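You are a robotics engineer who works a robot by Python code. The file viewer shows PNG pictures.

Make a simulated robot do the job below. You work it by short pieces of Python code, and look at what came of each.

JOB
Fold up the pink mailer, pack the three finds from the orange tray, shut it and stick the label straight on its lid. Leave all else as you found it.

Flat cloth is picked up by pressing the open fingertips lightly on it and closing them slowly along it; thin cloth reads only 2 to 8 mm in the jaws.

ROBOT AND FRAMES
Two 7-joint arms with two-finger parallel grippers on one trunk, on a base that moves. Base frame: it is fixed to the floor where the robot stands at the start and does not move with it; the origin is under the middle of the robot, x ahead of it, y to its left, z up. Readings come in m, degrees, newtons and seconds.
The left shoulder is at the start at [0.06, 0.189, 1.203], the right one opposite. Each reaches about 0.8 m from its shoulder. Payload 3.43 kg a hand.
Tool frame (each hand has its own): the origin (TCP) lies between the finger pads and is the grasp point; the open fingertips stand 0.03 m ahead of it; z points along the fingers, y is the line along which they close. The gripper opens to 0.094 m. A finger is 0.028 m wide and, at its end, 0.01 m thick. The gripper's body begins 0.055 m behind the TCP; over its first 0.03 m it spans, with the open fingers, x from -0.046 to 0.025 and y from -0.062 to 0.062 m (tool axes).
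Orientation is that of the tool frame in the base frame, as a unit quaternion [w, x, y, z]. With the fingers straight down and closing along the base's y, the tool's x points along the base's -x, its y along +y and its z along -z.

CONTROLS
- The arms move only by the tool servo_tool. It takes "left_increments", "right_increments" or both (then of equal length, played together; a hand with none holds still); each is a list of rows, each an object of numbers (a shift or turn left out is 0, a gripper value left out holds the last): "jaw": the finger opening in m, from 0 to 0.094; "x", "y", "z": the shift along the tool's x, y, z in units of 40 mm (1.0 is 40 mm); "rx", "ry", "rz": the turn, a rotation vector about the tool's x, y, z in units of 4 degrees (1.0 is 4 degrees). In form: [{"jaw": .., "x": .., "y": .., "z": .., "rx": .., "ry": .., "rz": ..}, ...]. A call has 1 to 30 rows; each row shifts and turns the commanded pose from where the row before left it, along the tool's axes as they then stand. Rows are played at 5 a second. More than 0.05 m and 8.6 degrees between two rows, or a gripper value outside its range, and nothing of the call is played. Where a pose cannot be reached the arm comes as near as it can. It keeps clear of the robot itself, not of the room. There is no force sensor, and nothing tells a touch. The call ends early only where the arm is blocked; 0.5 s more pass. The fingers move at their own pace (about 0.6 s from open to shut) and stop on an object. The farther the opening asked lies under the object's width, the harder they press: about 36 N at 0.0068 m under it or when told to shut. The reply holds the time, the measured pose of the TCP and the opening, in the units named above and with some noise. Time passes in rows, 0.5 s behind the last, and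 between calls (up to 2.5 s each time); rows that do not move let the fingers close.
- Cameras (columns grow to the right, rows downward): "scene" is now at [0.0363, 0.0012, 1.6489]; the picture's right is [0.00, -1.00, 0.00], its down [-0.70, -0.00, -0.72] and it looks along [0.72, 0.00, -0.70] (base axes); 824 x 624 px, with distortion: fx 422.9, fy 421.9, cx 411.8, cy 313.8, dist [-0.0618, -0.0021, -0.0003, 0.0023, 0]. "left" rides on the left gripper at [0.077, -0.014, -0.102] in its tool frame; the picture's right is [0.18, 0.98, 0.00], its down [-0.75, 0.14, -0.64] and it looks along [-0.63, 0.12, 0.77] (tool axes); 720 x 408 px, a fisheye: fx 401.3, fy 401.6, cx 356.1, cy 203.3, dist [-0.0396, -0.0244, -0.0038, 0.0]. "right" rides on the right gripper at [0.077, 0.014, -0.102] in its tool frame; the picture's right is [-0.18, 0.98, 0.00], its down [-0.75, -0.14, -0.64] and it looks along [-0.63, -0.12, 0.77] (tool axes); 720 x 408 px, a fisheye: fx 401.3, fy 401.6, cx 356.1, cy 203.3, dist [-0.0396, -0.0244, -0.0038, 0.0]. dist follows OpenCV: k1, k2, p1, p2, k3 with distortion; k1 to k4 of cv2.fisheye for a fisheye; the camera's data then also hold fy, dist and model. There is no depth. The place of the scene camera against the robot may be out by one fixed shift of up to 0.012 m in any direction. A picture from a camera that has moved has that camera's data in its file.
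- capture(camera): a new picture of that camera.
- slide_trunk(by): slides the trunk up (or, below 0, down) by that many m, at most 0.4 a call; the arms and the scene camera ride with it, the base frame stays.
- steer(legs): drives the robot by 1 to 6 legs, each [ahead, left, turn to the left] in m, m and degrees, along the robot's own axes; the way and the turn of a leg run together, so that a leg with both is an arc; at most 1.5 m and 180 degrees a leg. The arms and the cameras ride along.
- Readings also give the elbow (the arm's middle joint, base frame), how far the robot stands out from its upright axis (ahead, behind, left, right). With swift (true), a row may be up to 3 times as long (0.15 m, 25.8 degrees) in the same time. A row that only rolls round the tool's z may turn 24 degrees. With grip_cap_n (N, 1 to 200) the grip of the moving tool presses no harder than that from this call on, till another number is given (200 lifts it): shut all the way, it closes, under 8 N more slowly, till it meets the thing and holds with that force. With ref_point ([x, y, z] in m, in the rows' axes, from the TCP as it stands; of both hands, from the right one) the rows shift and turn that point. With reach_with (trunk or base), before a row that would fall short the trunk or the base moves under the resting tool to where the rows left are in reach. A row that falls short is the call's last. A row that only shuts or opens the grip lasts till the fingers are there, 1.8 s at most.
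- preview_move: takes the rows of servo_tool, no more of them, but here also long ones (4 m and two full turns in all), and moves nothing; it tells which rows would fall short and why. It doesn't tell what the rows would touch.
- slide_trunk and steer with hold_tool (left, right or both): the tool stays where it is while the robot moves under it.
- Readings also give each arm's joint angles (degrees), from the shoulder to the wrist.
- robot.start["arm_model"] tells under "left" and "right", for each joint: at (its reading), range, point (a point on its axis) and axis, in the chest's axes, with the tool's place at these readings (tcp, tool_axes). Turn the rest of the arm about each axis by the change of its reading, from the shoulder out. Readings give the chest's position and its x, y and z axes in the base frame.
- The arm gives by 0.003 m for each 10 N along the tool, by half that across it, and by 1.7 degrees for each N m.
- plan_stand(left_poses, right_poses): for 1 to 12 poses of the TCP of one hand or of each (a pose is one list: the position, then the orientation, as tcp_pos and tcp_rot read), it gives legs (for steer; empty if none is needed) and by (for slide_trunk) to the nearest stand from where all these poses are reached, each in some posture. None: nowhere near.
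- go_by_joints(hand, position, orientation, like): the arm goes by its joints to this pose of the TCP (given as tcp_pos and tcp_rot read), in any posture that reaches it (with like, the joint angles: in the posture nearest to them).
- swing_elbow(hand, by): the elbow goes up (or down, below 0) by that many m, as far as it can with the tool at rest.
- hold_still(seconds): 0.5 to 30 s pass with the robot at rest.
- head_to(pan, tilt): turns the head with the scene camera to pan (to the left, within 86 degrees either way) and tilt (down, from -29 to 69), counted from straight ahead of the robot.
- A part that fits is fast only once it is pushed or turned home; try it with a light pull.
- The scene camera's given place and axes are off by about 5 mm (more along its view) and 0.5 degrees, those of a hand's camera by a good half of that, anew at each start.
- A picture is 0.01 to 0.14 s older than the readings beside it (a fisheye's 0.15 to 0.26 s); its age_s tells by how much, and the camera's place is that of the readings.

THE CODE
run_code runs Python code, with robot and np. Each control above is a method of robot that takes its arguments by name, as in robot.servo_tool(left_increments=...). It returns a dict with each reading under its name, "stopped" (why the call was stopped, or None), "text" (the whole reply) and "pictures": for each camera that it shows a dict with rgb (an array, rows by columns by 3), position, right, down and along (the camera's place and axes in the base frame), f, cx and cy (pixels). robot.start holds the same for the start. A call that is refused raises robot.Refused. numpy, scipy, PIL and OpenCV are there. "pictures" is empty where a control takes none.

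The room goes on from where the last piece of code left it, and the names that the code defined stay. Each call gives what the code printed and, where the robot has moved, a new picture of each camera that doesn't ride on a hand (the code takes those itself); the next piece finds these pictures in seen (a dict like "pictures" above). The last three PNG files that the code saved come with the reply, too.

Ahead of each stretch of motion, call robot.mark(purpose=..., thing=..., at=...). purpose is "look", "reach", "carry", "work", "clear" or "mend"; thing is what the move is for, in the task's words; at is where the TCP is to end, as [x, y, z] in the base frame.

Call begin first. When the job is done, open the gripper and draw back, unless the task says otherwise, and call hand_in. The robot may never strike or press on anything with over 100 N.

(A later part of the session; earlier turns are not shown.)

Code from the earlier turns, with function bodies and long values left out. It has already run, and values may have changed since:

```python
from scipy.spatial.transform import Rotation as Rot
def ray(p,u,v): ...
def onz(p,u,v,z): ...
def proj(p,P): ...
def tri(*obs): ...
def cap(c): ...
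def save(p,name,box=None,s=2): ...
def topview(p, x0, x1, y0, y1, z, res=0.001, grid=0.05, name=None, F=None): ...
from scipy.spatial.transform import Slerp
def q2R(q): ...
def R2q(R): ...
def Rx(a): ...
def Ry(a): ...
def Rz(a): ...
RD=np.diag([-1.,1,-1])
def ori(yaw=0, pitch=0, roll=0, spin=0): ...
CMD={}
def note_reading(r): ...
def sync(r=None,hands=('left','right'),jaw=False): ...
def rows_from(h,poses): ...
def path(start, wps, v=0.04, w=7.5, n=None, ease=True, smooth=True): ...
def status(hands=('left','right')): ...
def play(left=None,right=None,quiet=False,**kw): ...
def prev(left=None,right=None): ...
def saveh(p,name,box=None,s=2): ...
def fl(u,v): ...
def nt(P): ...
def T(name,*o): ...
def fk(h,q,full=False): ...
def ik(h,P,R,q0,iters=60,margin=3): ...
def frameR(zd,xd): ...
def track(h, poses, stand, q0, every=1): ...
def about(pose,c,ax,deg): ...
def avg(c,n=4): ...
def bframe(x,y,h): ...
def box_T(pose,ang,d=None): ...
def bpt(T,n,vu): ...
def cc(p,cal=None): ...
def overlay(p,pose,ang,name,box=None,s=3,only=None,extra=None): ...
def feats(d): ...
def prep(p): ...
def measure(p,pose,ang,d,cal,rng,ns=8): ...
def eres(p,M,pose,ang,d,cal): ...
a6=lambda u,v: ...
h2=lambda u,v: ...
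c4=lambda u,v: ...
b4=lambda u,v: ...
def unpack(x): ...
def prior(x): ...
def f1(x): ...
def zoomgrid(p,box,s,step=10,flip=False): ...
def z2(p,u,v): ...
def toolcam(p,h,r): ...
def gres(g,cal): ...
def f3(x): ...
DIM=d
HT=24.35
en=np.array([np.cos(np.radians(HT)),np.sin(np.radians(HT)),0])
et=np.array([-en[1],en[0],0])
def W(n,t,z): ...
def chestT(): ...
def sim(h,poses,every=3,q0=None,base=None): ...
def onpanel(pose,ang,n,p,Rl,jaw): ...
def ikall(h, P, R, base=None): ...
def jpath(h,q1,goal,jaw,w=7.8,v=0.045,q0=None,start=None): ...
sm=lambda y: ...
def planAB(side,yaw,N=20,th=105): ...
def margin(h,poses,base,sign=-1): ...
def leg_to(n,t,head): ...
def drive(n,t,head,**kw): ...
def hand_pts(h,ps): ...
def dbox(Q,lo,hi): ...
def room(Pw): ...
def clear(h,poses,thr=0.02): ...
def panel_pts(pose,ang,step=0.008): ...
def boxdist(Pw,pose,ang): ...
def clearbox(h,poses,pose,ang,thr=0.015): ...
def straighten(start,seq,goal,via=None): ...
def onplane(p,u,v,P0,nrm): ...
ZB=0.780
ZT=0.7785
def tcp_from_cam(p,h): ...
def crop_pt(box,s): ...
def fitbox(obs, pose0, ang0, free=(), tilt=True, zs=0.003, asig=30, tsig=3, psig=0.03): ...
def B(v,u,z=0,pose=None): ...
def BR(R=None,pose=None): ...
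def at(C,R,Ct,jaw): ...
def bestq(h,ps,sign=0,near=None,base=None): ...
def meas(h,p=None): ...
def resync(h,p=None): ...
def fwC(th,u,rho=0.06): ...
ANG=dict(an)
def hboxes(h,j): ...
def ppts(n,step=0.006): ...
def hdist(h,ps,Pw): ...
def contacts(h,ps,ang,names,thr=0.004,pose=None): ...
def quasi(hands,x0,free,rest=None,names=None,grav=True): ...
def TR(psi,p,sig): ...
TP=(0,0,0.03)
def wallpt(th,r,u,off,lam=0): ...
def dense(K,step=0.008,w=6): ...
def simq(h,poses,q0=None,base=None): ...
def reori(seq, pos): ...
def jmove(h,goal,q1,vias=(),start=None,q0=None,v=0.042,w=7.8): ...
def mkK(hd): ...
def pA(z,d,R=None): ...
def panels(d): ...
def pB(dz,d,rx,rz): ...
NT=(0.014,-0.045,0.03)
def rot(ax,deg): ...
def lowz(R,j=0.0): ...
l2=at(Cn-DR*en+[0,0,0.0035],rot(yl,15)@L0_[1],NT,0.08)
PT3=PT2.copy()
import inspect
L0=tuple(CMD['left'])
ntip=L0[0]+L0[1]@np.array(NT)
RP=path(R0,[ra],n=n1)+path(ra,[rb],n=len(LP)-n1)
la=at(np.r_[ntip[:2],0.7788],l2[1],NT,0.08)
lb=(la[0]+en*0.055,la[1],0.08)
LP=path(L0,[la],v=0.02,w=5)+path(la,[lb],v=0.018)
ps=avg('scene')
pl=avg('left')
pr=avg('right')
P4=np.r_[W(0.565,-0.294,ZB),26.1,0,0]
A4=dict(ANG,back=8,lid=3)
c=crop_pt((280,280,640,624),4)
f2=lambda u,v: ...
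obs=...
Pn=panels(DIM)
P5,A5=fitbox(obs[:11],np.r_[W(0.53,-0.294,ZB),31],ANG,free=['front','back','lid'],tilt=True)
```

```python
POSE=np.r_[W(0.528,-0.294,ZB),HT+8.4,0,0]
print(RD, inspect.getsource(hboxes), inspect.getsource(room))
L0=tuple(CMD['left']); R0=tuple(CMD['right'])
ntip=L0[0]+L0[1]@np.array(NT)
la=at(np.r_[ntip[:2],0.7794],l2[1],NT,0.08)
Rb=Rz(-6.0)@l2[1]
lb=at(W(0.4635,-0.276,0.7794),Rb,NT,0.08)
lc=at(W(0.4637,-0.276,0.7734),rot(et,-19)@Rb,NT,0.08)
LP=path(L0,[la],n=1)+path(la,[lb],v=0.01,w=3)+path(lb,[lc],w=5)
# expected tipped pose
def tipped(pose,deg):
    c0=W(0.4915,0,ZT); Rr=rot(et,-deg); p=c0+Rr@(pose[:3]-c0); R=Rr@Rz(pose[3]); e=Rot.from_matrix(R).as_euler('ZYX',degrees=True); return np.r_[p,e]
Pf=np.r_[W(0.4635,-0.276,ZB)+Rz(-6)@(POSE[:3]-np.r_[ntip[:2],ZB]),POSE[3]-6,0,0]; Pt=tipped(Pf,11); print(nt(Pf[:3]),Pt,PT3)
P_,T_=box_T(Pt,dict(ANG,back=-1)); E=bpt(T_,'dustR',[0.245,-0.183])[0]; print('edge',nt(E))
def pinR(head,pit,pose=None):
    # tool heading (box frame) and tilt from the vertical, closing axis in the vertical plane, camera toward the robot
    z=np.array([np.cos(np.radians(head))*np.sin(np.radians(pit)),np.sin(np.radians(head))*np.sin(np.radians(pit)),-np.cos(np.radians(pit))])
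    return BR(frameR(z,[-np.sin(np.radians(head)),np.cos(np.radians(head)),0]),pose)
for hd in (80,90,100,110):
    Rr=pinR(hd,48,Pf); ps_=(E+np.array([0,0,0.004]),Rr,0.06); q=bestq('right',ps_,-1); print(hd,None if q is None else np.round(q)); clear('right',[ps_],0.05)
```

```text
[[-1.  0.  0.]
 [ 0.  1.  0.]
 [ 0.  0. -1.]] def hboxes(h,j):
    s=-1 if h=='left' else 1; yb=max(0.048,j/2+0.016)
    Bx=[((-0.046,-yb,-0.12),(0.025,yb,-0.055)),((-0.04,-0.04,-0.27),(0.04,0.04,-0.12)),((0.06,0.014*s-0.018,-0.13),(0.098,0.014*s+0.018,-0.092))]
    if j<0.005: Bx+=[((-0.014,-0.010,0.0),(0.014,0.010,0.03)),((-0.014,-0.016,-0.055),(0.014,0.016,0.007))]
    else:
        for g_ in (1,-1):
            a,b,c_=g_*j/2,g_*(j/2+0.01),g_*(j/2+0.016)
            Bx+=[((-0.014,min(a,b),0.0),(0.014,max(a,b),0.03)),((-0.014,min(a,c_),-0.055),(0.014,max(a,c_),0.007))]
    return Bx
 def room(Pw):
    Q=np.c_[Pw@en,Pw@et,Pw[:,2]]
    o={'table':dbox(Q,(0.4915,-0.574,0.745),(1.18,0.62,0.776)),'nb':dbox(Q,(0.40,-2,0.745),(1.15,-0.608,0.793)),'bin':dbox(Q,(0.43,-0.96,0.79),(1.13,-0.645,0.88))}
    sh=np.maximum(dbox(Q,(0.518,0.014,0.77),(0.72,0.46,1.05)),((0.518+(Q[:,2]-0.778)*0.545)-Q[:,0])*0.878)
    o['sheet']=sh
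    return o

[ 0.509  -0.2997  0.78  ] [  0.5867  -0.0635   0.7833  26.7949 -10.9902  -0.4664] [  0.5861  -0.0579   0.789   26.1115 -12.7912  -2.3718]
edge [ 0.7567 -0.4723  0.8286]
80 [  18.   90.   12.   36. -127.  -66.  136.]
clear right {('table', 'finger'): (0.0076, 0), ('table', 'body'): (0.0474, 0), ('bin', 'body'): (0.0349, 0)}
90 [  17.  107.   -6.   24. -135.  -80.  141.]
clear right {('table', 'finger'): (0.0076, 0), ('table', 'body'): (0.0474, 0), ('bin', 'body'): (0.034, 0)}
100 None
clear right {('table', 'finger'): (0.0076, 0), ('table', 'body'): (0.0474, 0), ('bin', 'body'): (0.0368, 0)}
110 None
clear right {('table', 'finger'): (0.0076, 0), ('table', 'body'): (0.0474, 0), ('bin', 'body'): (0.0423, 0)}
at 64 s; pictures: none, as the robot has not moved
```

```python
def Rk(k): 
    k=np.radians(k); return frameR([np.sin(k),np.cos(k),0],[-np.cos(k),np.sin(k),0])
PV=0.240
def pinch(pose,ang,k=14,jaw=0.0,u=-0.178):
    return onpanel(pose,ang,'dustR',[PV,u],Rk(k),jaw)
At=dict(ANG,back=-1)
def pinch_in(Pt,At,w=0.056,out=0.0,dl=42):
    P_,T_=box_T(Pt,At); E=bpt(T_,'dustR',[PV,-0.183])[0]
    Rr=pinch(Pt,dict(At,dustR=dl))[1]
    return at(E+np.array([0,0,-0.003])-T_['dustR'][0][:,1]*out,Rr,(0,-w/2,-0.005),w)
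q0_=pinch_in(Pt,At,out=0.04); q1_=pinch_in(Pt,At)
rm=(R0[0]-et*0.03+np.array([0,0,0.012]),Slerp([0,1],Rot.from_matrix([R0[1],q0_[1]]))(0.35).as_matrix(),0.015)
RP=path(R0,[rm,q0_]); print(len(RP),len(LP),nt(q0_[0]),nt(q1_[0]))
LP2=[L0]*max(0,len(RP)-len(LP)+1)+LP
prev(left=LP2,right=RP); clear('right',RP+[q1_],0.03)
q=sim('right',RP+[q1_]); 
print([contacts('right',p_,At,['dustR','beR','lid'],0.01,pose=Pt) for p_ in (q0_,q1_)])
print([contacts('right',p_,At,['dustR','beR','lid'],0.01,pose=Pf) for p_ in RP[:8]])
PG=np.r_[W(0.548,-0.294,ZB),HT,0,0]
KS=[pinch(Pt,dict(At,back=-4,dustR=42))]+[pinch(PG,dict(ANG,back=b,lid=l,dustR=d)) for b,l,d in ((12,0,48),(25,0,52),(45,-3,52),(62,-5,50),(78,-8,48))]
D_=dense(KS,0.02,6); sim('right',D_,q0=q); clear('right',D_,0.04)
```

```text
9 10 [ 0.7506 -0.4901  0.8424] [ 0.749  -0.4502  0.8421]
every row is in reach
clear right {('table', 'finger'): (0.0155, 0), ('bin', 'body'): (0.02, 8)}
0 [ 0.73  -0.466  0.824] [  18.   75.   21.   59. -109.  -49.   48.] elbow [ 0.54 -0.56  1.2 ] 
3 [ 0.734 -0.49   0.835] [  22.   78.   17.   59. -111.  -54.   69.] elbow [ 0.54 -0.58  1.2 ] 
6 [ 0.745 -0.492  0.841] [  22.   81.   13.   58. -110.  -57.   90.] elbow [ 0.54 -0.58  1.19] 
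9 [ 0.749 -0.45   0.842] [  18.   79.   14.   62. -103.  -54.   97.] elbow [ 0.54 -0.56  1.2 ] 
[{}, {'dustR:tip2': 4.4, 'dustR:shank2': 2.2}]
[{}, {}, {}, {}, {}, {}, {}, {}]
0 [ 0.761 -0.451  0.862] [  16.   75.   14.   65. -103.  -51.   99.] elbow [ 0.55 -0.55  1.22] 
3 [ 0.759 -0.448  0.883] [ 15.  64.  24.  73. -83. -47.  74.] elbow [ 0.54 -0.54  1.25] 
6 [ 0.724 -0.447  0.917] [ 17.  52.  38.  82. -65. -58.  44.] elbow [ 0.52 -0.55  1.28] 
9 [ 0.681 -0.448  0.94 ] [ 22.  48.  47.  85. -61. -75.  23.] elbow [ 0.5  -0.56  1.27] 
12 [ 0.64  -0.45   0.949] [ 27.  51.  53.  84. -67. -88.   8.] elbow [ 0.49 -0.58  1.24] 
13 [ 0.627 -0.45   0.95 ] [ 29.  52.  55.  83. -69. -92.   4.] elbow [ 0.48 -0.59  1.23] 
clear right {('bin', 'body'): (0.039, 13)}
at 64 s; pictures: scene
```

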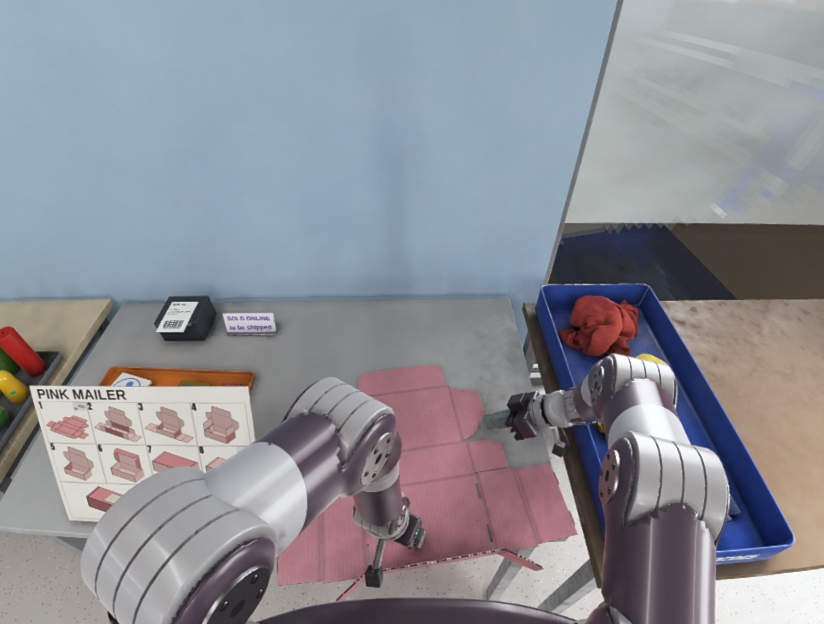

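```python
robot.mark(purpose='reach',thing='pink mailer: right dust flap',at=list(map(float,q0_[0])))
play(left=LP2,right=RP)
ps=avg('scene');pl=avg('left');pr=avg('right')
overlay(ps,Pt,At,'s.png',(280,280,640,624),4);overlay(pr,Pt,At,'r.png',None,2);overlay(pl,Pt,At,'l.png',None,2)
```

```text
t 66.8 rows 10
left pos [ 0.5375 -0.0225  0.8145] err mm [-0.4 -1.   0.9] rot err [-0.4 -0.2 -0.1] jaw 0.0799 q [-45.6, 27.1, 82.9, 81.7, 24.5, -40.4, -9.2]
right pos [ 0.8862 -0.1358  0.8414] err mm [ 0.3  1.2 -1. ] rot err [-0.   0.2 -0.1] jaw 0.0557 q [22.1, 81.9, 11.4, 58.2, -108.7, -57.3, 100.3]
at 67 s; pictures: scene, s.png, r.png, l.png
```

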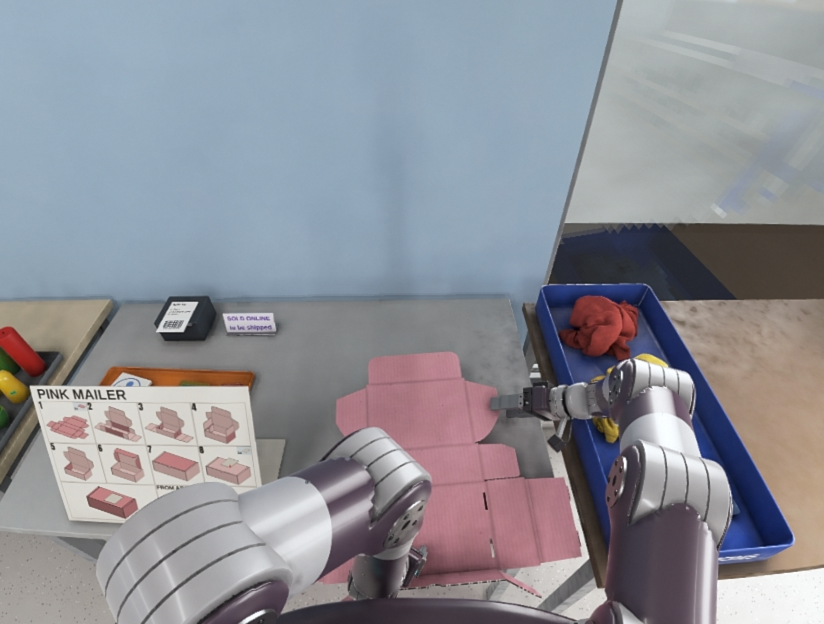

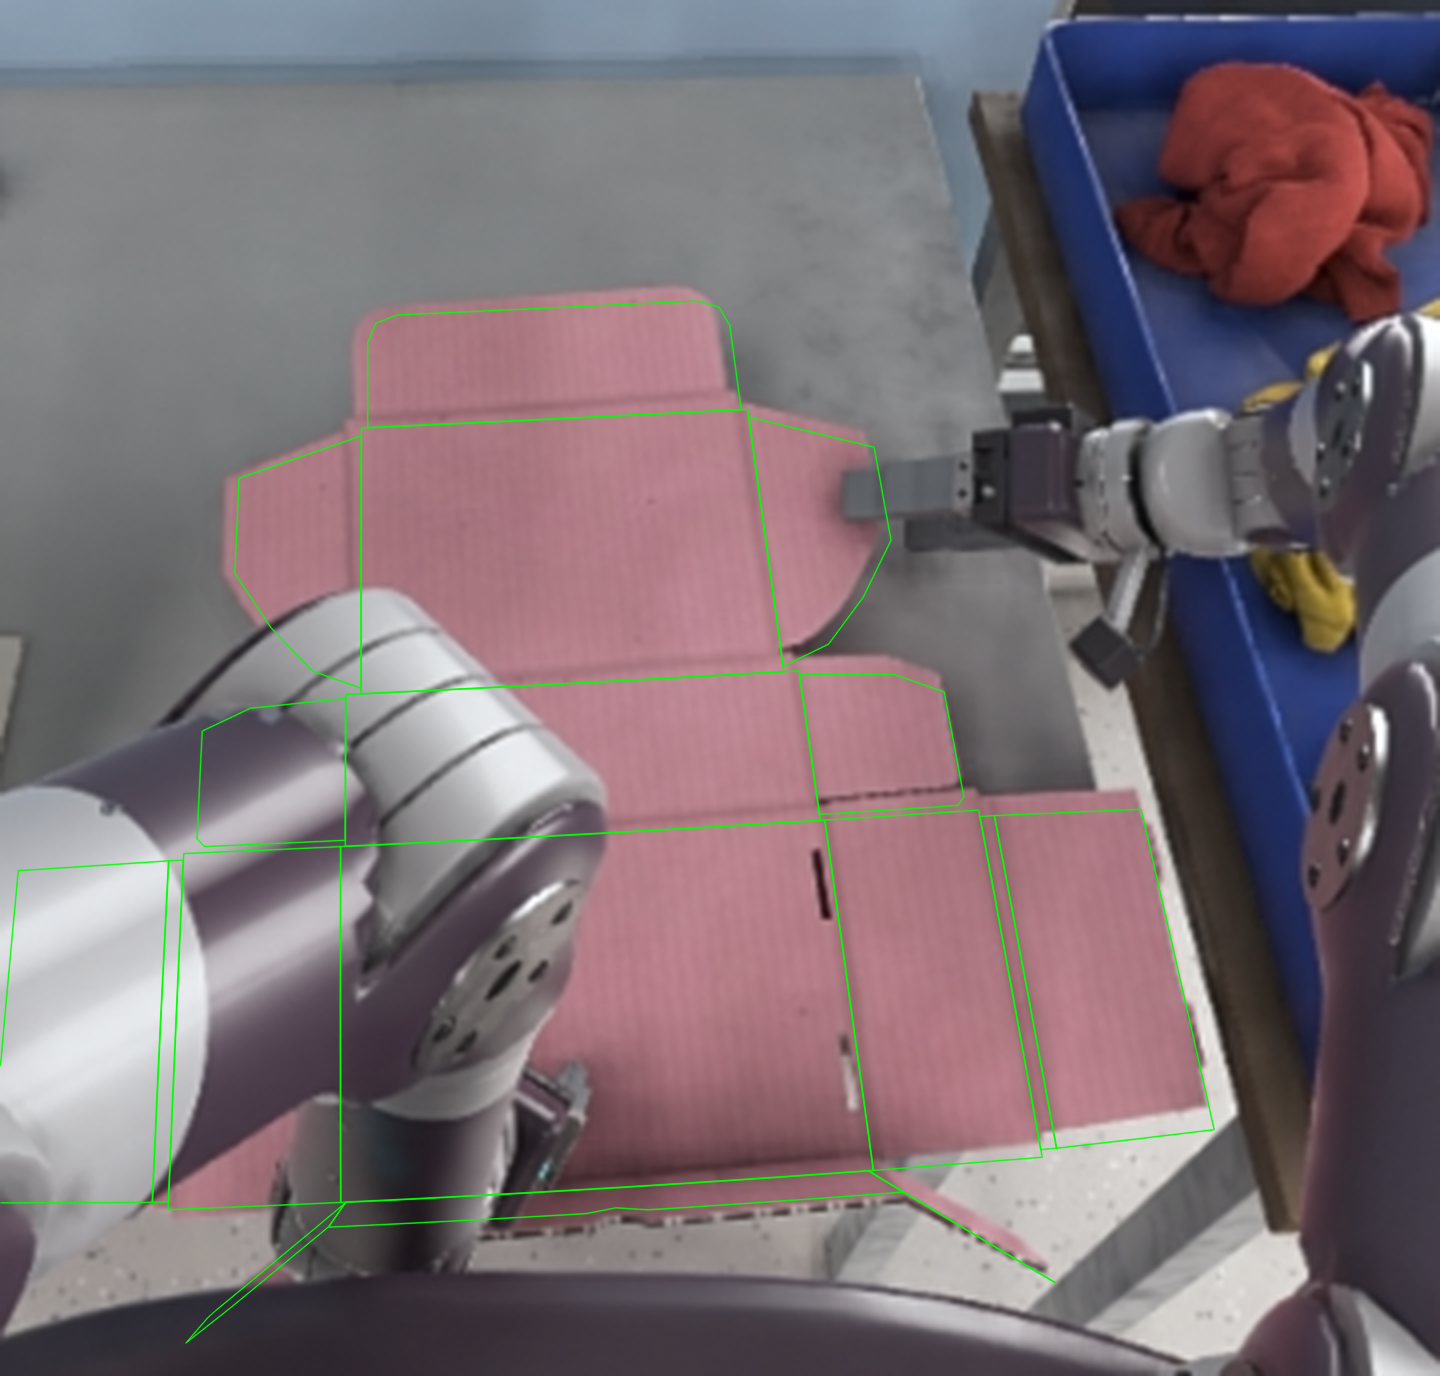

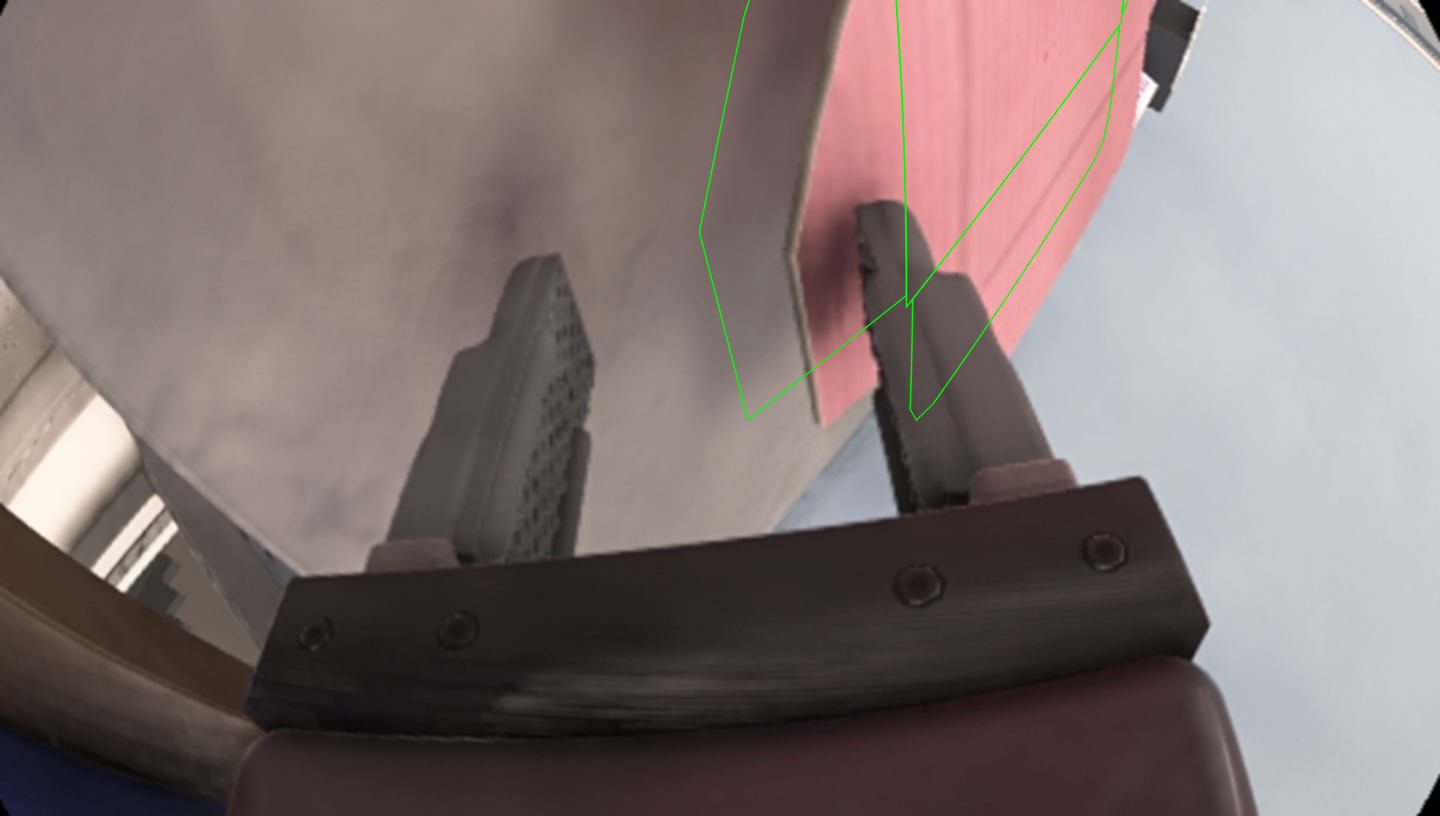

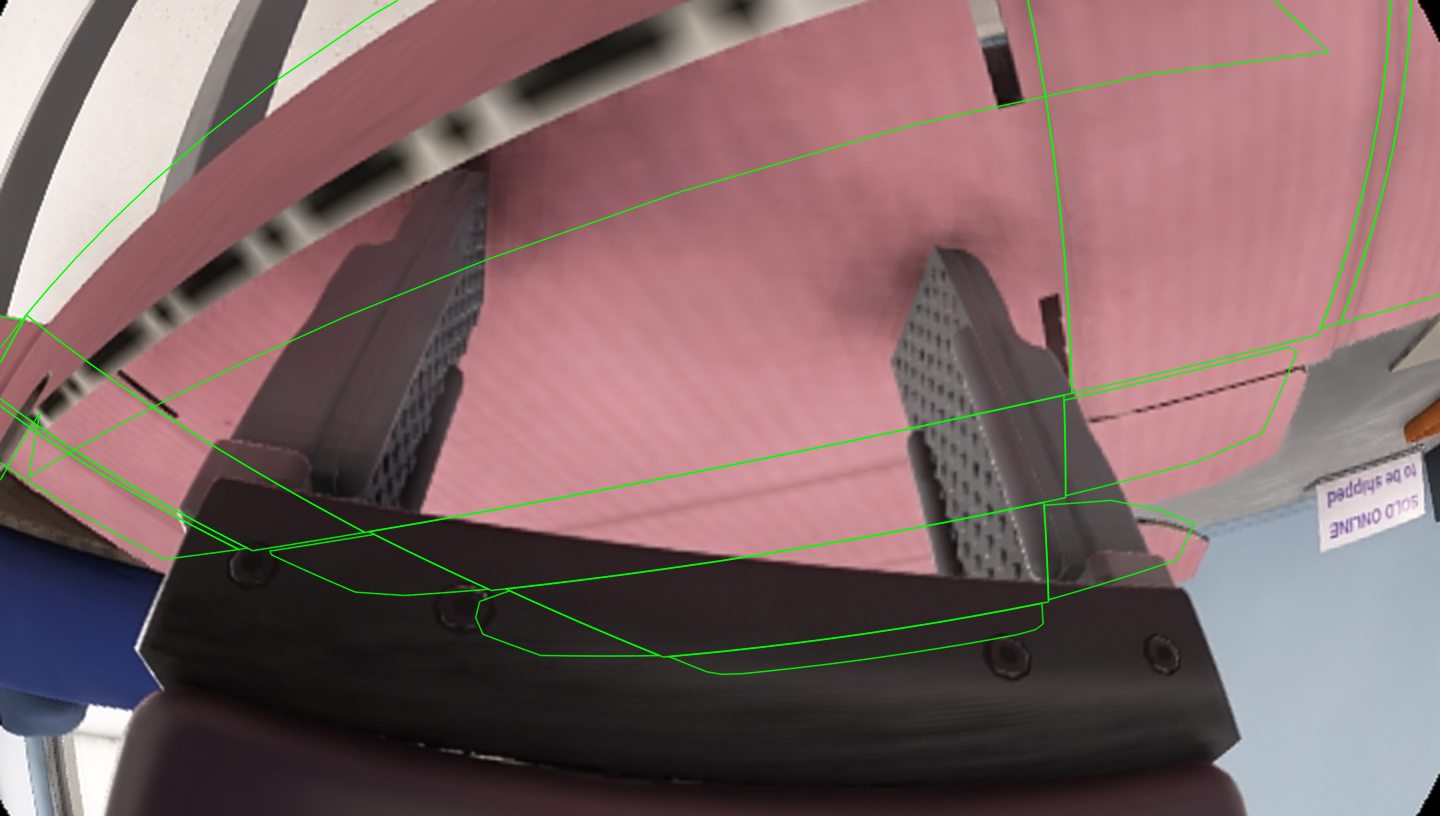

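```python
obs=[(ps,'floor',2,c(820,803)),(ps,'inR',2,c(1139,791)),(ps,'inR',1,c(1207,1105)),(ps,'lid',3,c(780,650)),(ps,'dustR',4,c(864,431)),(ps,'tuck',7,c(728,392)),(ps,'tuck',0,c(354,420)),(ps,'dustL',4,c(226,477)),(ps,'outL',1,c(170,1214)),
(ps,'front',5,c(903,1198)),(pr,'dustR',3,h2(789,250)),(pr,'dustR',4,h2(818,425)),(pl,'beL',1,h2(1305,368))]
Pt2,At2=fitbox(obs,Pt,At,free=['front','back','lid','dustR'],tilt=True,tsig=20,asig=10)
overlay(pr,Pt2,At2,'r.png',None,2)
P_,T_=box_T(Pt2,At2); E=bpt(T_,'dustR',[PV,-0.183])[0]; print('edge',nt(E))
X,_=tri((cc(ps),*c(864,431)),(cc(pr),*h2(818,425))); print(nt(X),_,nt(bpt(T_,'dustR',[0.285,-0.183])[0]))
cur=tuple(CMD['right']); print('upper tip',nt(cur[0]+cur[1]@np.array([0,0.028,0.03])),'lower',nt(cur[0]+cur[1]@np.array([0,-0.028,0.03])))
```

```text
[[0.3, 0.8], [-0.0, -1.0], [-0.1, 0.7], [0.1, 0.4], [-0.6, 0.3], [0.5, -0.6], [-1.0, -0.6], [-1.6, -1.3], [1.3, 0.3], [-0.1, 0.0], [0.5, -0.1], [-1.8, 1.2], [1.7, -0.6]]
nt [ 0.5102 -0.2992  0.784 ] skew 4.0 tilt [-18.1  -1.2] {'front': (83.1, 1.5), 'back': (2.8, 2.9), 'lid': (-12.4, 2.4), 'dustR': (-8.9, 1.4)}
edge [ 0.7529 -0.4651  0.8416]
[ 0.7965 -0.4625  0.8494] [0.001, 0.001] [ 0.7973 -0.4622  0.8483]
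upper tip [ 0.7559 -0.4495  0.8447] lower [ 0.7647 -0.4869  0.804 ]
at 67 s; pictures: r.png
```

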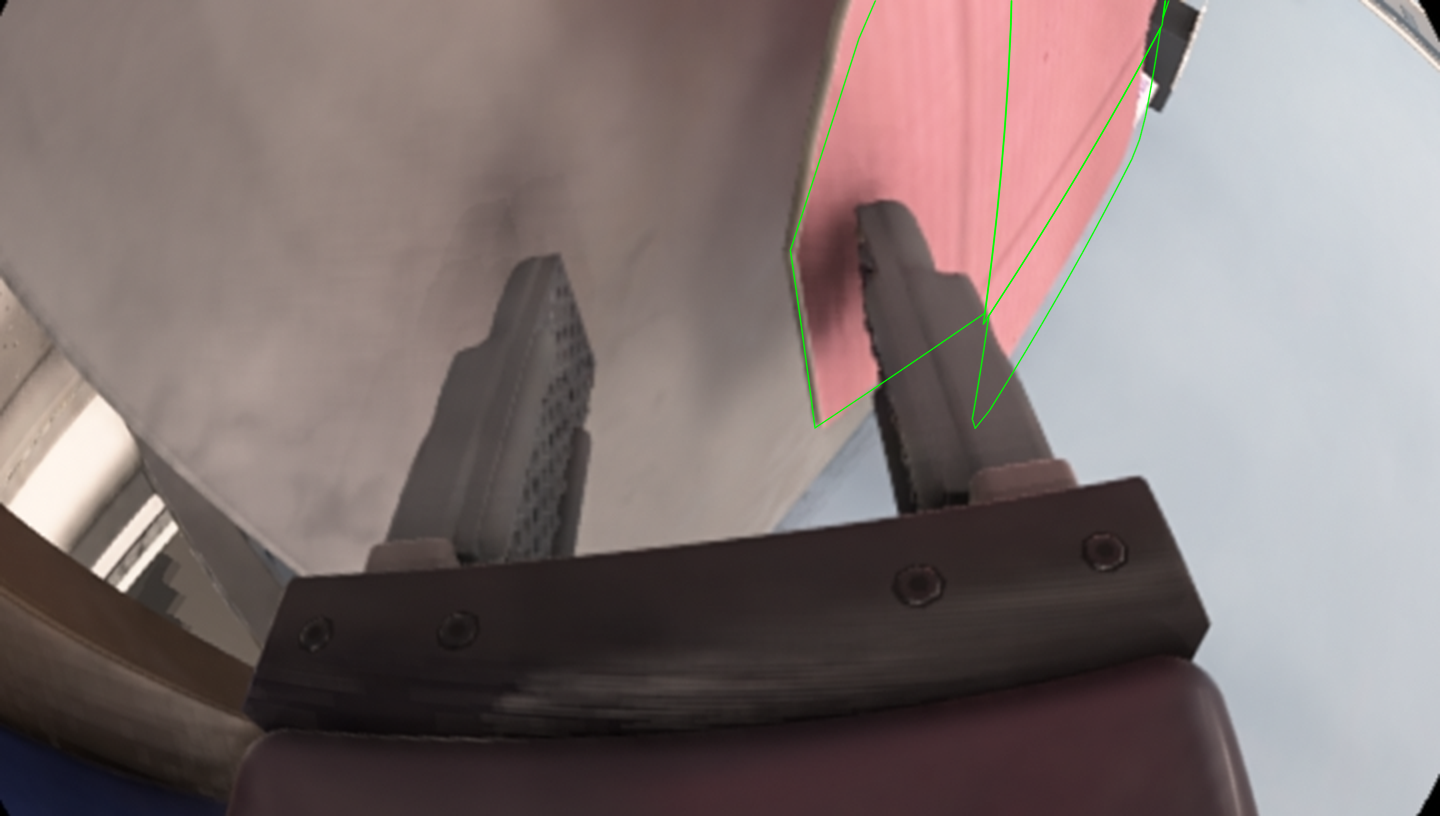

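```python
Af=dict(At2,back=0,lid=-3,dustR=0)
P_,T_=box_T(Pt2,Af); print(nt(bpt(T_,'dustR',[PV,-0.183])[0]))
Af2=dict(Af,back=-2,lid=-5)
P_,T_=box_T(Pt2,Af2); print(nt(bpt(T_,'dustR',[PV,-0.183])[0]))
qa=pinch_in(Pt2,Af2,w=0.066,out=0.03); qb=pinch_in(Pt2,Af2,w=0.064,out=0.0)
Ap=dict(Af,back=-4,lid=-5,dustR=42)
qc=pinch(Pt2,Ap,jaw=0.0)
# close with the lower pad following the flap's edge
mid=[]
for f_,w_ in ((0.3,0.036),(0.6,0.018),(0.85,0.008),(1.0,0.0)):
    a_={k:Af2.get(k,0)+(Ap[k]-Af2.get(k,0))*f_ for k in Ap}
    P_,T_=box_T(Pt2,a_); E=bpt(T_,'dustR',[PV,-0.183])[0]
    mid.append(at(E,qc[1],(0,-w_/2,-0.005),w_))
RP=path(cur,[qa,qb],v=0.02)+mid+[qc]
for p_ in RP: print(nt(p_[0]),round(p_[2],3),contacts('right',p_,Af2,['dustR','beR','lid'],0.006,pose=Pt2))
clear('right',RP,0.03); r=prev(right=RP)
if 'every row is in reach' in r['text']:
    robot.mark(purpose='reach',thing='pink mailer: right dust flap',at=list(map(float,qc[0])))
    play(right=RP)
    ps=avg('scene');pl=avg('left');pr=avg('right')
    overlay(ps,Pt2,Ap,'s.png',(280,280,640,624),4);overlay(pr,Pt2,Ap,'r.png',None,2)
```

```text
[ 0.7506 -0.4658  0.8581]
[ 0.7528 -0.4658  0.8499]
[ 0.7506 -0.486   0.8524] 0.059 {'dustR:tip': 3.2}
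[ 0.7503 -0.4763  0.8657] 0.063 {}
[ 0.7498 -0.4642  0.8681] 0.066 {}
[ 0.7489 -0.4486  0.8675] 0.064 {}
[ 0.7484 -0.4406  0.8668] 0.064 {'dustR:tip2': 4.4, 'dustR:shank2': 2.1}
[ 0.7488 -0.4482  0.8731] 0.036 {'dustR:tip2': -3.2, 'dustR:shank2': -4.7}
[ 0.748  -0.4492  0.8793] 0.018 {'dustR:tip2': -2.2, 'dustR:shank2': 5.3}
[ 0.7471 -0.446   0.8851] 0.008 {'dustR:tip2': 4.8}
[ 0.7469 -0.4438  0.8873] 0.0 {}
[ 0.7457 -0.4438  0.887 ] 0.0 {}
clear right {('table', 'finger'): (0.0259, 0), ('bin', 'body'): (0.0283, 0)}
every row is in reach
t 69.8 rows 10
right pos [ 0.8606 -0.0965  0.8876] err mm [-1.7  0.3  0.6] rot err [ 0.3  0.1 -0.1] jaw 0.0063 q [16.7, 69.4, 15.7, 70.0, -103.9, -54.1, 97.6]
at 70 s; pictures: scene, s.png, r.png
```

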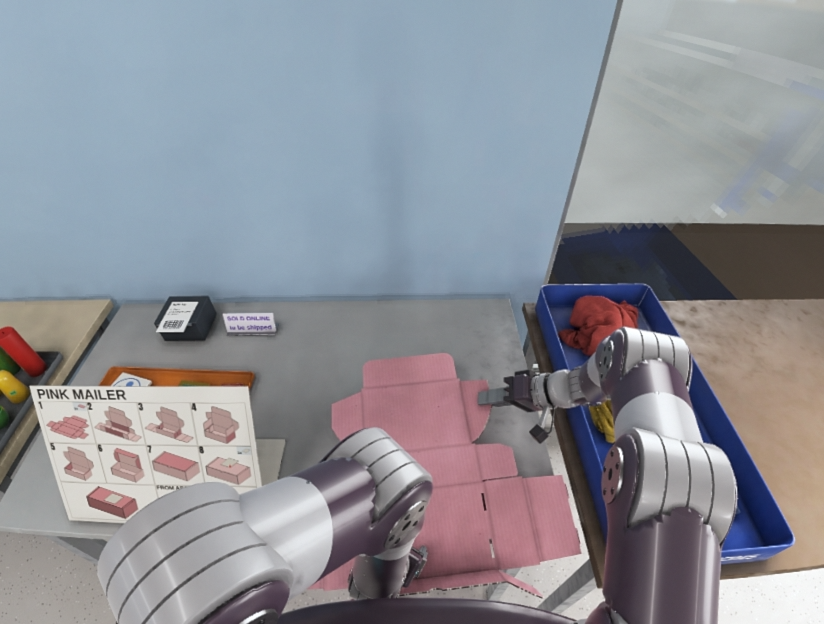

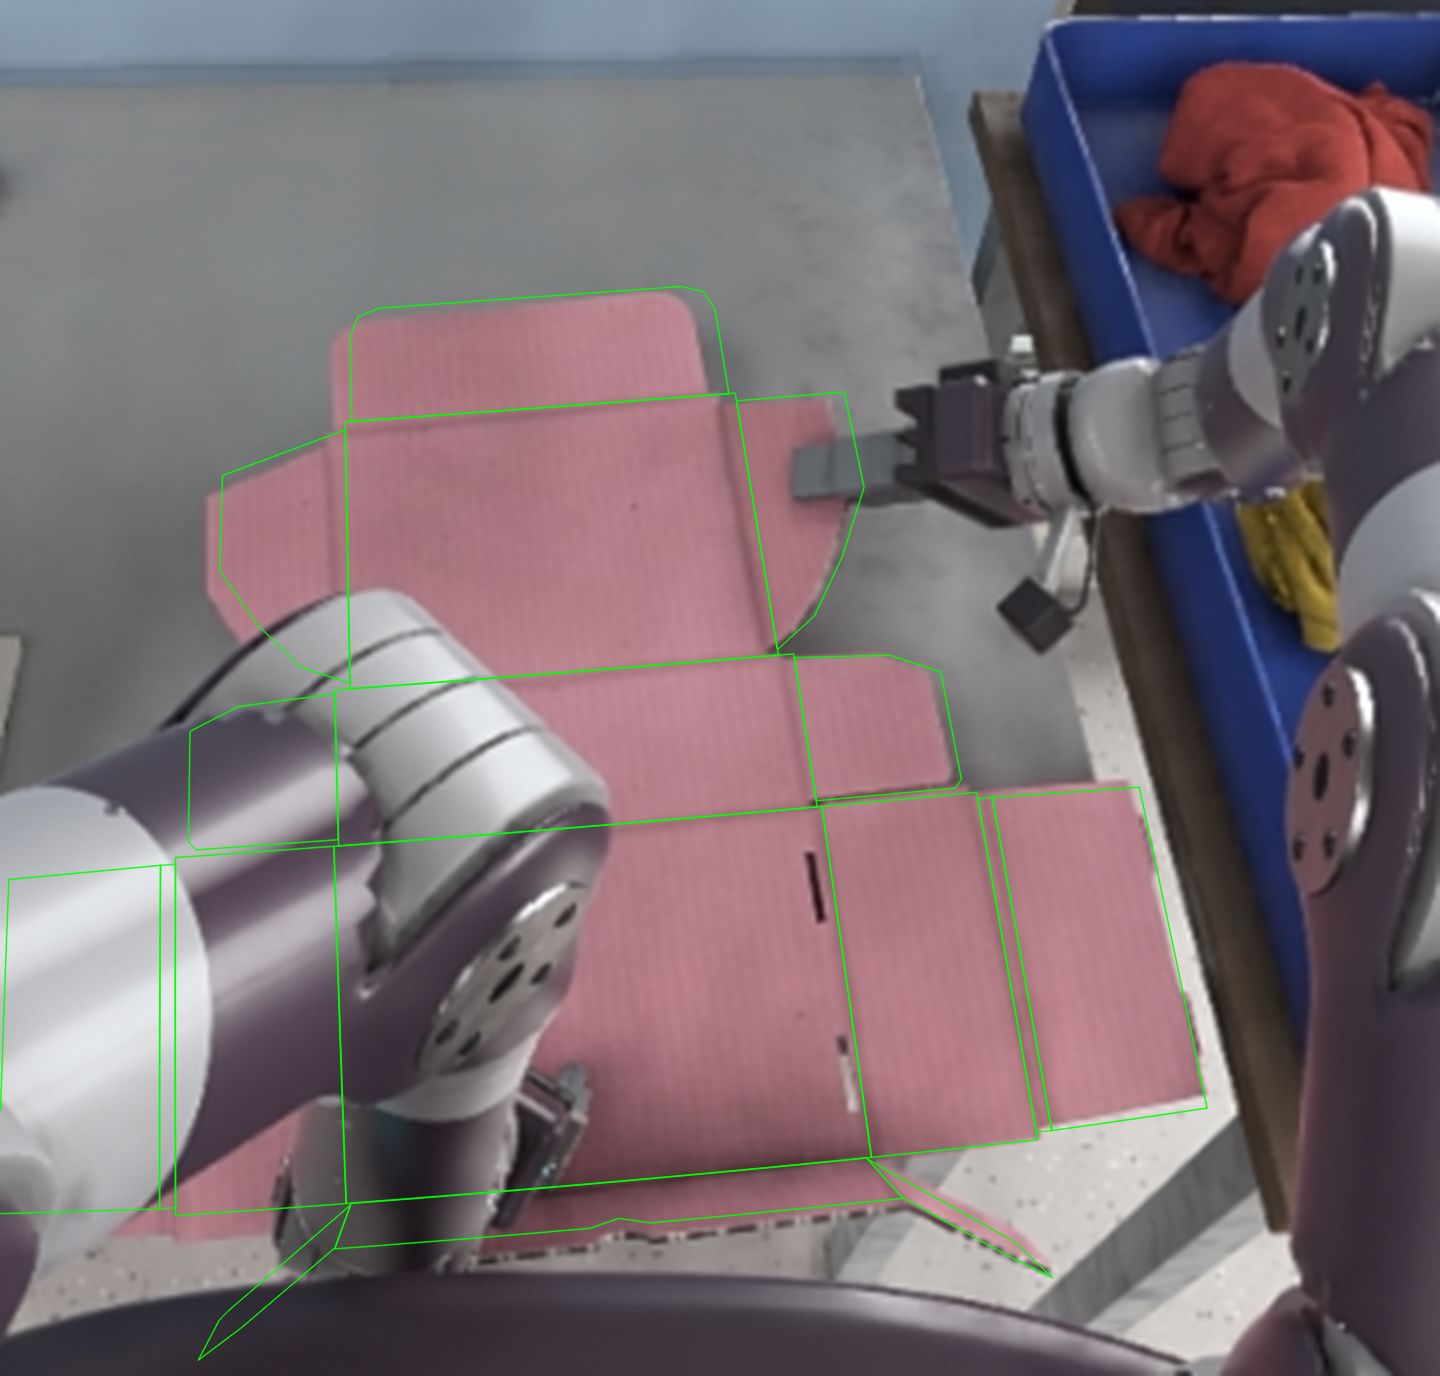

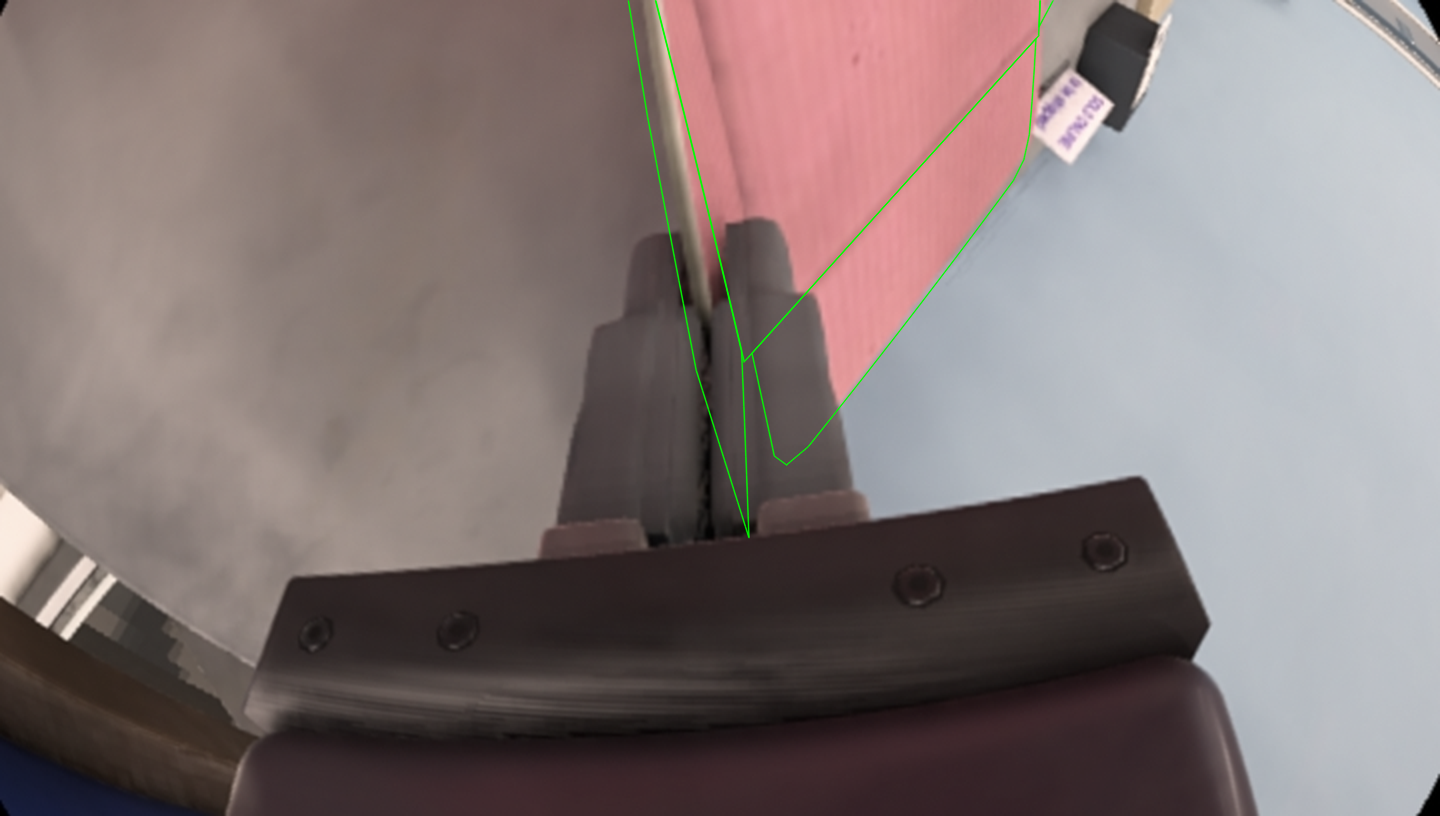

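```python
obs=[(ps,'floor',2,c(817,805)),(ps,'inR',2,c(1128,781)),(ps,'inR',1,c(1204,1095)),(ps,'lid',3,c(769,650)),(ps,'dustR',4,c(830,400)),(ps,'tuck',7,c(708,395)),(ps,'tuck',0,c(333,432)),(ps,'dustL',4,c(207,497)),(ps,'outL',1,c(178,1241)),
(ps,'front',5,c(903,1205)),(pr,'dustR',3,h2(705,318)),(pr,'dustR',('l',2,3),h2(662,100)),(pr,'lid',('l',2,3),h2(712,80)),(pr,'lid',('l',1,2),h2(900,172))]
Pt3,At3=fitbox(obs,Pt2,Ap,free=['front','back','lid','dustR'],tilt=True,tsig=20,asig=10)
overlay(pr,Pt3,At3,'r.png',None,2); overlay(ps,Pt3,At3,'s.png',(280,280,640,624),4)
P_,T_=box_T(Pt3,At3); m=meas('right',pr); Rf,tf=T_['dustR']
print(Rf.T@(m[0]-tf), Rot.from_matrix((Rf.T@m[1])@Rk(14).T).as_rotvec(degrees=True))
```

```text
[[-1.3, 1.1], [0.8, -0.7], [0.1, 0.9], [-1.5, 2.9], [-0.7, -0.5], [-0.2, 0.7], [-0.7, 1.9], [-1.1, 0.6], [0.1, 0.2], [-1.0, 0.1], [-0.4, 0.6], [0.6, 0.0], [1.3, 0.0], [1.2, 0.0]]
nt [ 0.5051 -0.2966  0.7812] skew 6.2 tilt [-20.5  -3. ] {'front': (84.4, 1.6), 'back': (-11.3, 3.4), 'lid': (1.3, 2.1), 'dustR': (37.1, 0.8)}
[ 0.241  -0.1851 -0.0003] [-3.1789  2.168  -0.5067]
at 70 s; pictures: r.png, s.png
```

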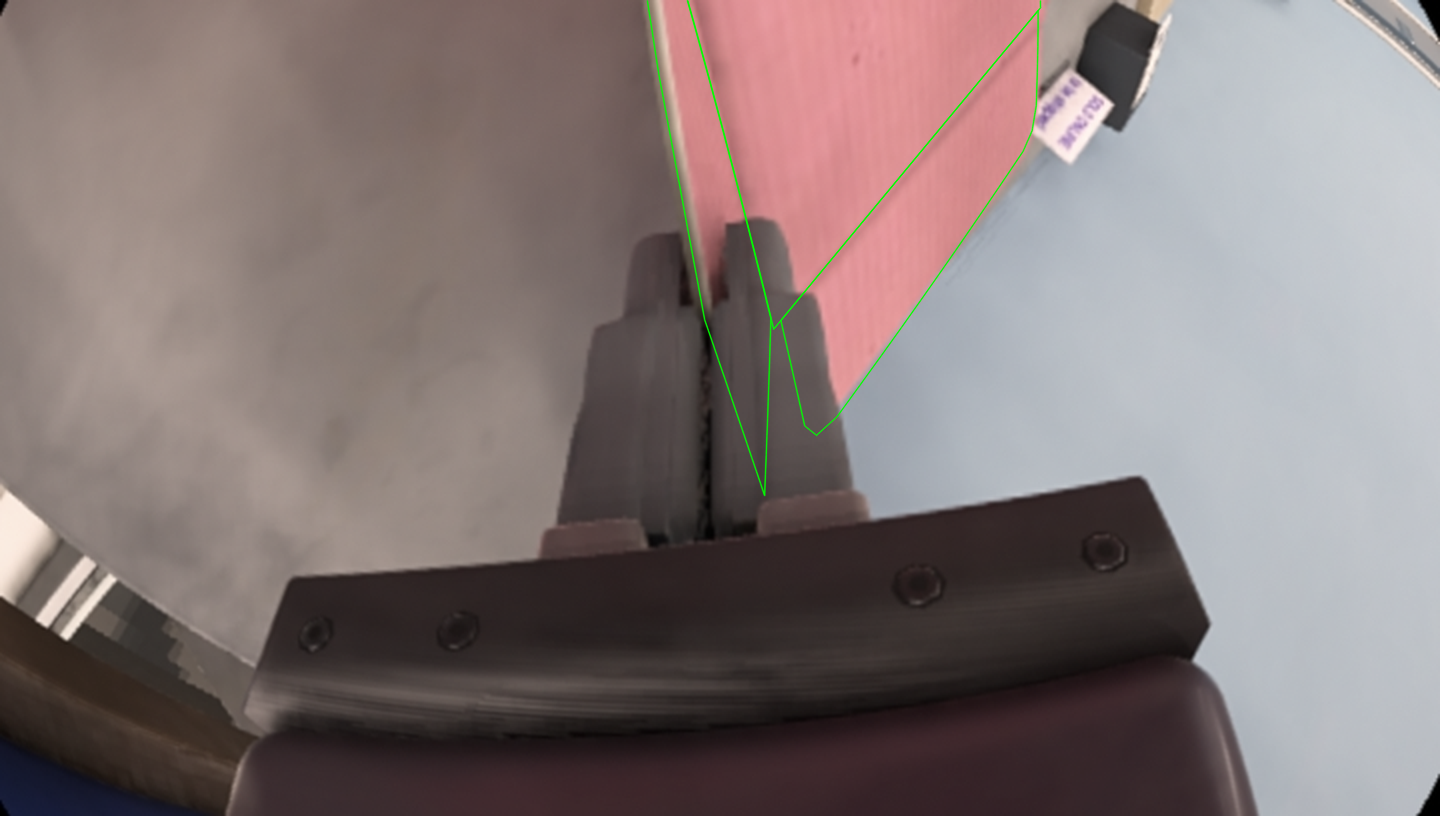

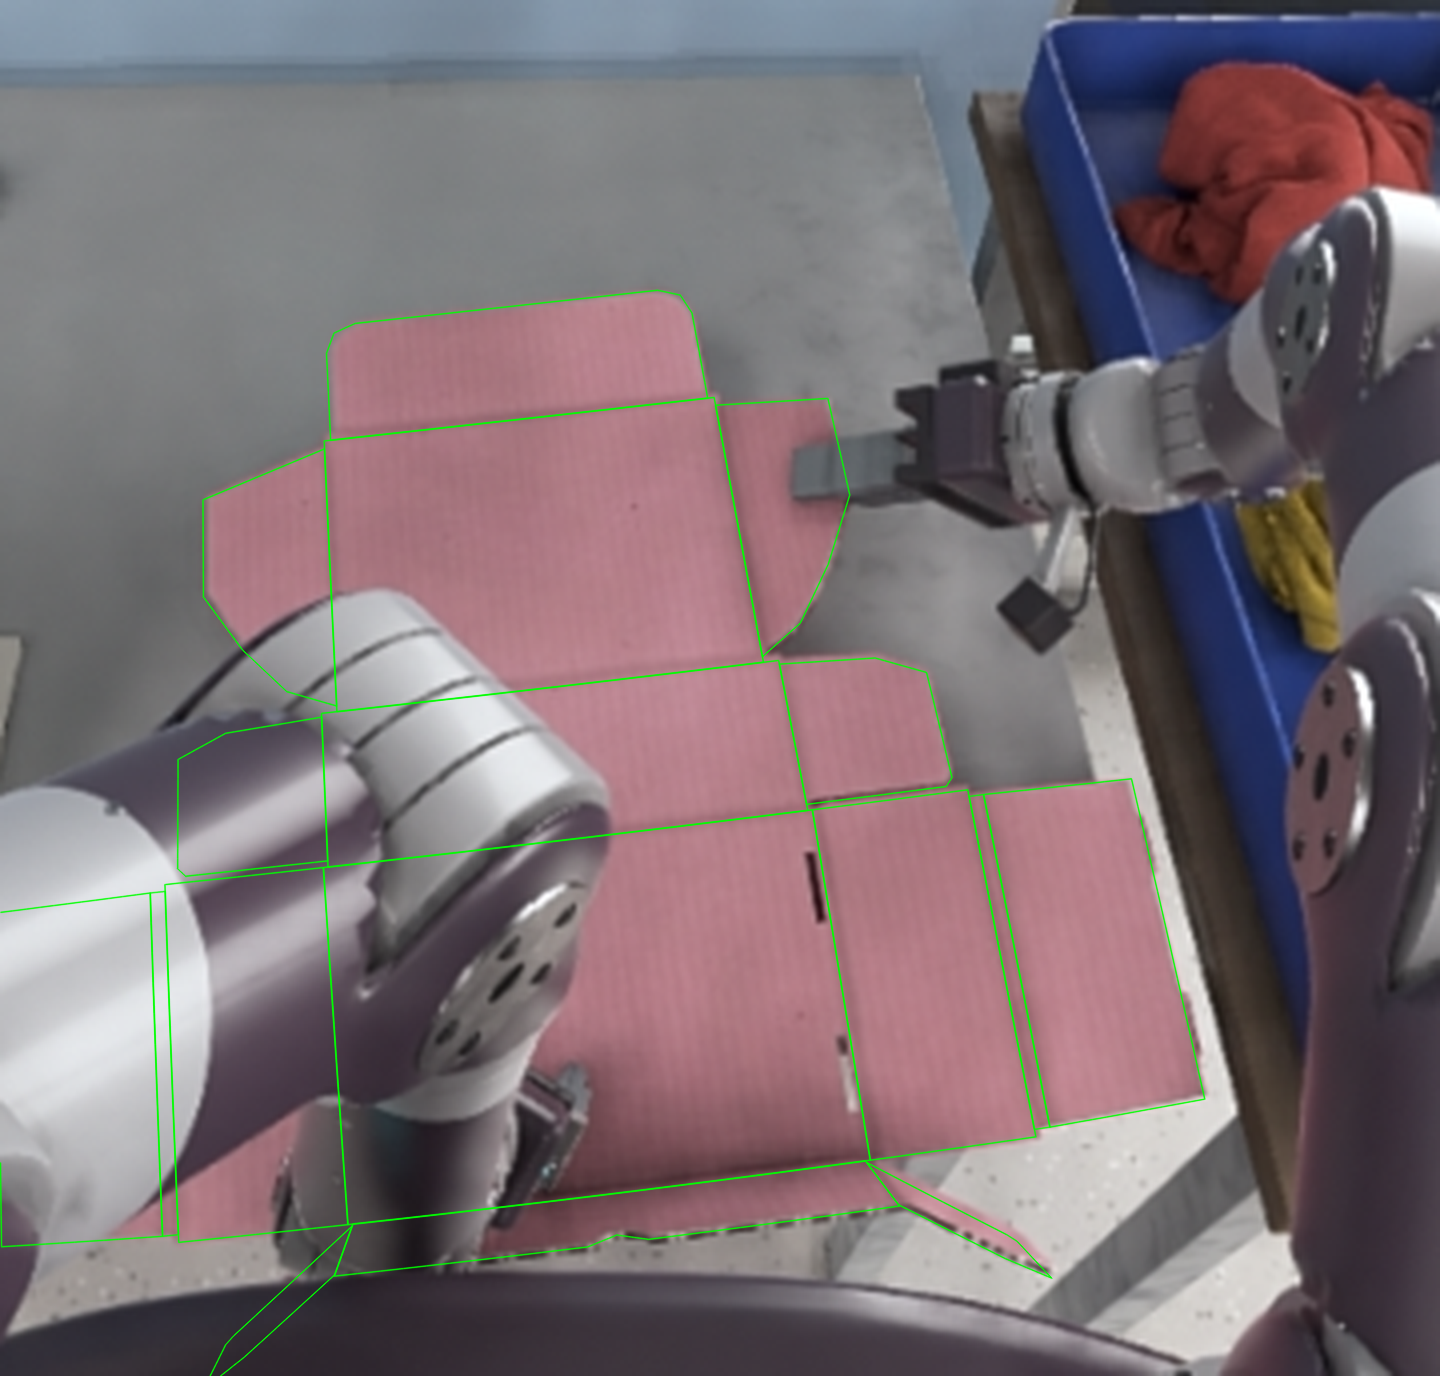

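```python
GP=np.array([0.241,-0.185,0.0]); GR=Rot.from_rotvec([-2,1,-0.3],degrees=True).as_matrix()@Rk(14)
def pin2(pose,b,l,d,jaw=0.0): return onpanel(pose,dict(ANG,back=b,lid=l,dustR=d),'dustR',GP,GR,jaw)
PG=np.r_[W(0.548,-0.294,ZB),HT,0,0]
L0=tuple(CMD['left']); R0=tuple(CMD['right'])
LT=(0.014,0,0.03)
def hold(v,u,dz,pose,pit=15,hd=0,jaw=0.085): return at(B(v,u,0,pose)*[1,1,0]+[0,0,0.7822+dz],BR(ori(hd,pit),pose),LT,jaw)
lh=hold(-0.026,0.015,0.016,PG); ld=hold(-0.026,0.015,-0.0055,PG)
l1=(L0[0]+np.array([0,0,0.016])+en*0.008,Slerp([0,1],Rot.from_matrix([L0[1],lh[1]]))(0.25).as_matrix(),0.08)
LP=path(L0,[l1,lh],v=0.02,w=6); N=len(LP)
r1=pin2(PG,8,0,46)
RP=[R0]+path(R0,[r1],n=N-1)
LP+=path(lh,[ld],v=0.009)
print(N,nt(R0[0]),nt(r1[0]),nt(ld[0]))
r=prev(left=LP,right=RP)
for i in range(N):
    f_=max(0,i)/(N-1); pz=Pt3+(PG-Pt3)*f_
    if i>=2: pz[4]=-6
    print(i,contacts('left',LP[i],dict(ANG,front=83),['front','floor'],0.008,pose=pz))
print(contacts('left',ld,dict(ANG,front=83),['front'],0.02,pose=PG))
sim('left',LP);sim('right',RP)
```

```text
7 [ 0.7457 -0.4438  0.887 ] [ 0.7802 -0.457   0.8538] [ 0.5278 -0.279   0.8093]
every row is in reach
0 {}
1 {}
2 {}
3 {}
4 {}
5 {}
6 {}
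{}
0 [ 0.484 -0.241  0.821] [-45.  26.  81.  83.  26. -37.  -9.] elbow [ 0.4  -0.23  1.27] 
3 [ 0.504 -0.252  0.83 ] [-42.  26.  74.  83.  34. -23.  -5.] elbow [ 0.41 -0.23  1.29] 
6 [ 0.528 -0.279  0.831] [-41.  35.  58.  83.  51. -12. -10.] elbow [ 0.44 -0.25  1.3 ] 
9 [ 0.528 -0.279  0.813] [-41.  38.  60.  79.  50. -13.  -9.] elbow [ 0.44 -0.25  1.28] 
10 [ 0.528 -0.279  0.809] [-41.  39.  60.  78.  49. -13.  -9.] elbow [ 0.44 -0.25  1.28] 
0 [ 0.746 -0.444  0.887] [  17.   70.   15.   69. -104.  -54.   98.] elbow [ 0.54 -0.55  1.24] 
3 [ 0.763 -0.451  0.87 ] [  16.   74.   13.   65. -105.  -51.  102.] elbow [ 0.55 -0.55  1.23] 
6 [ 0.78  -0.457  0.854] [  15.   78.   11.   61. -106.  -48.  107.] elbow [ 0.55 -0.55  1.21]
at 70 s; pictures: scene
```

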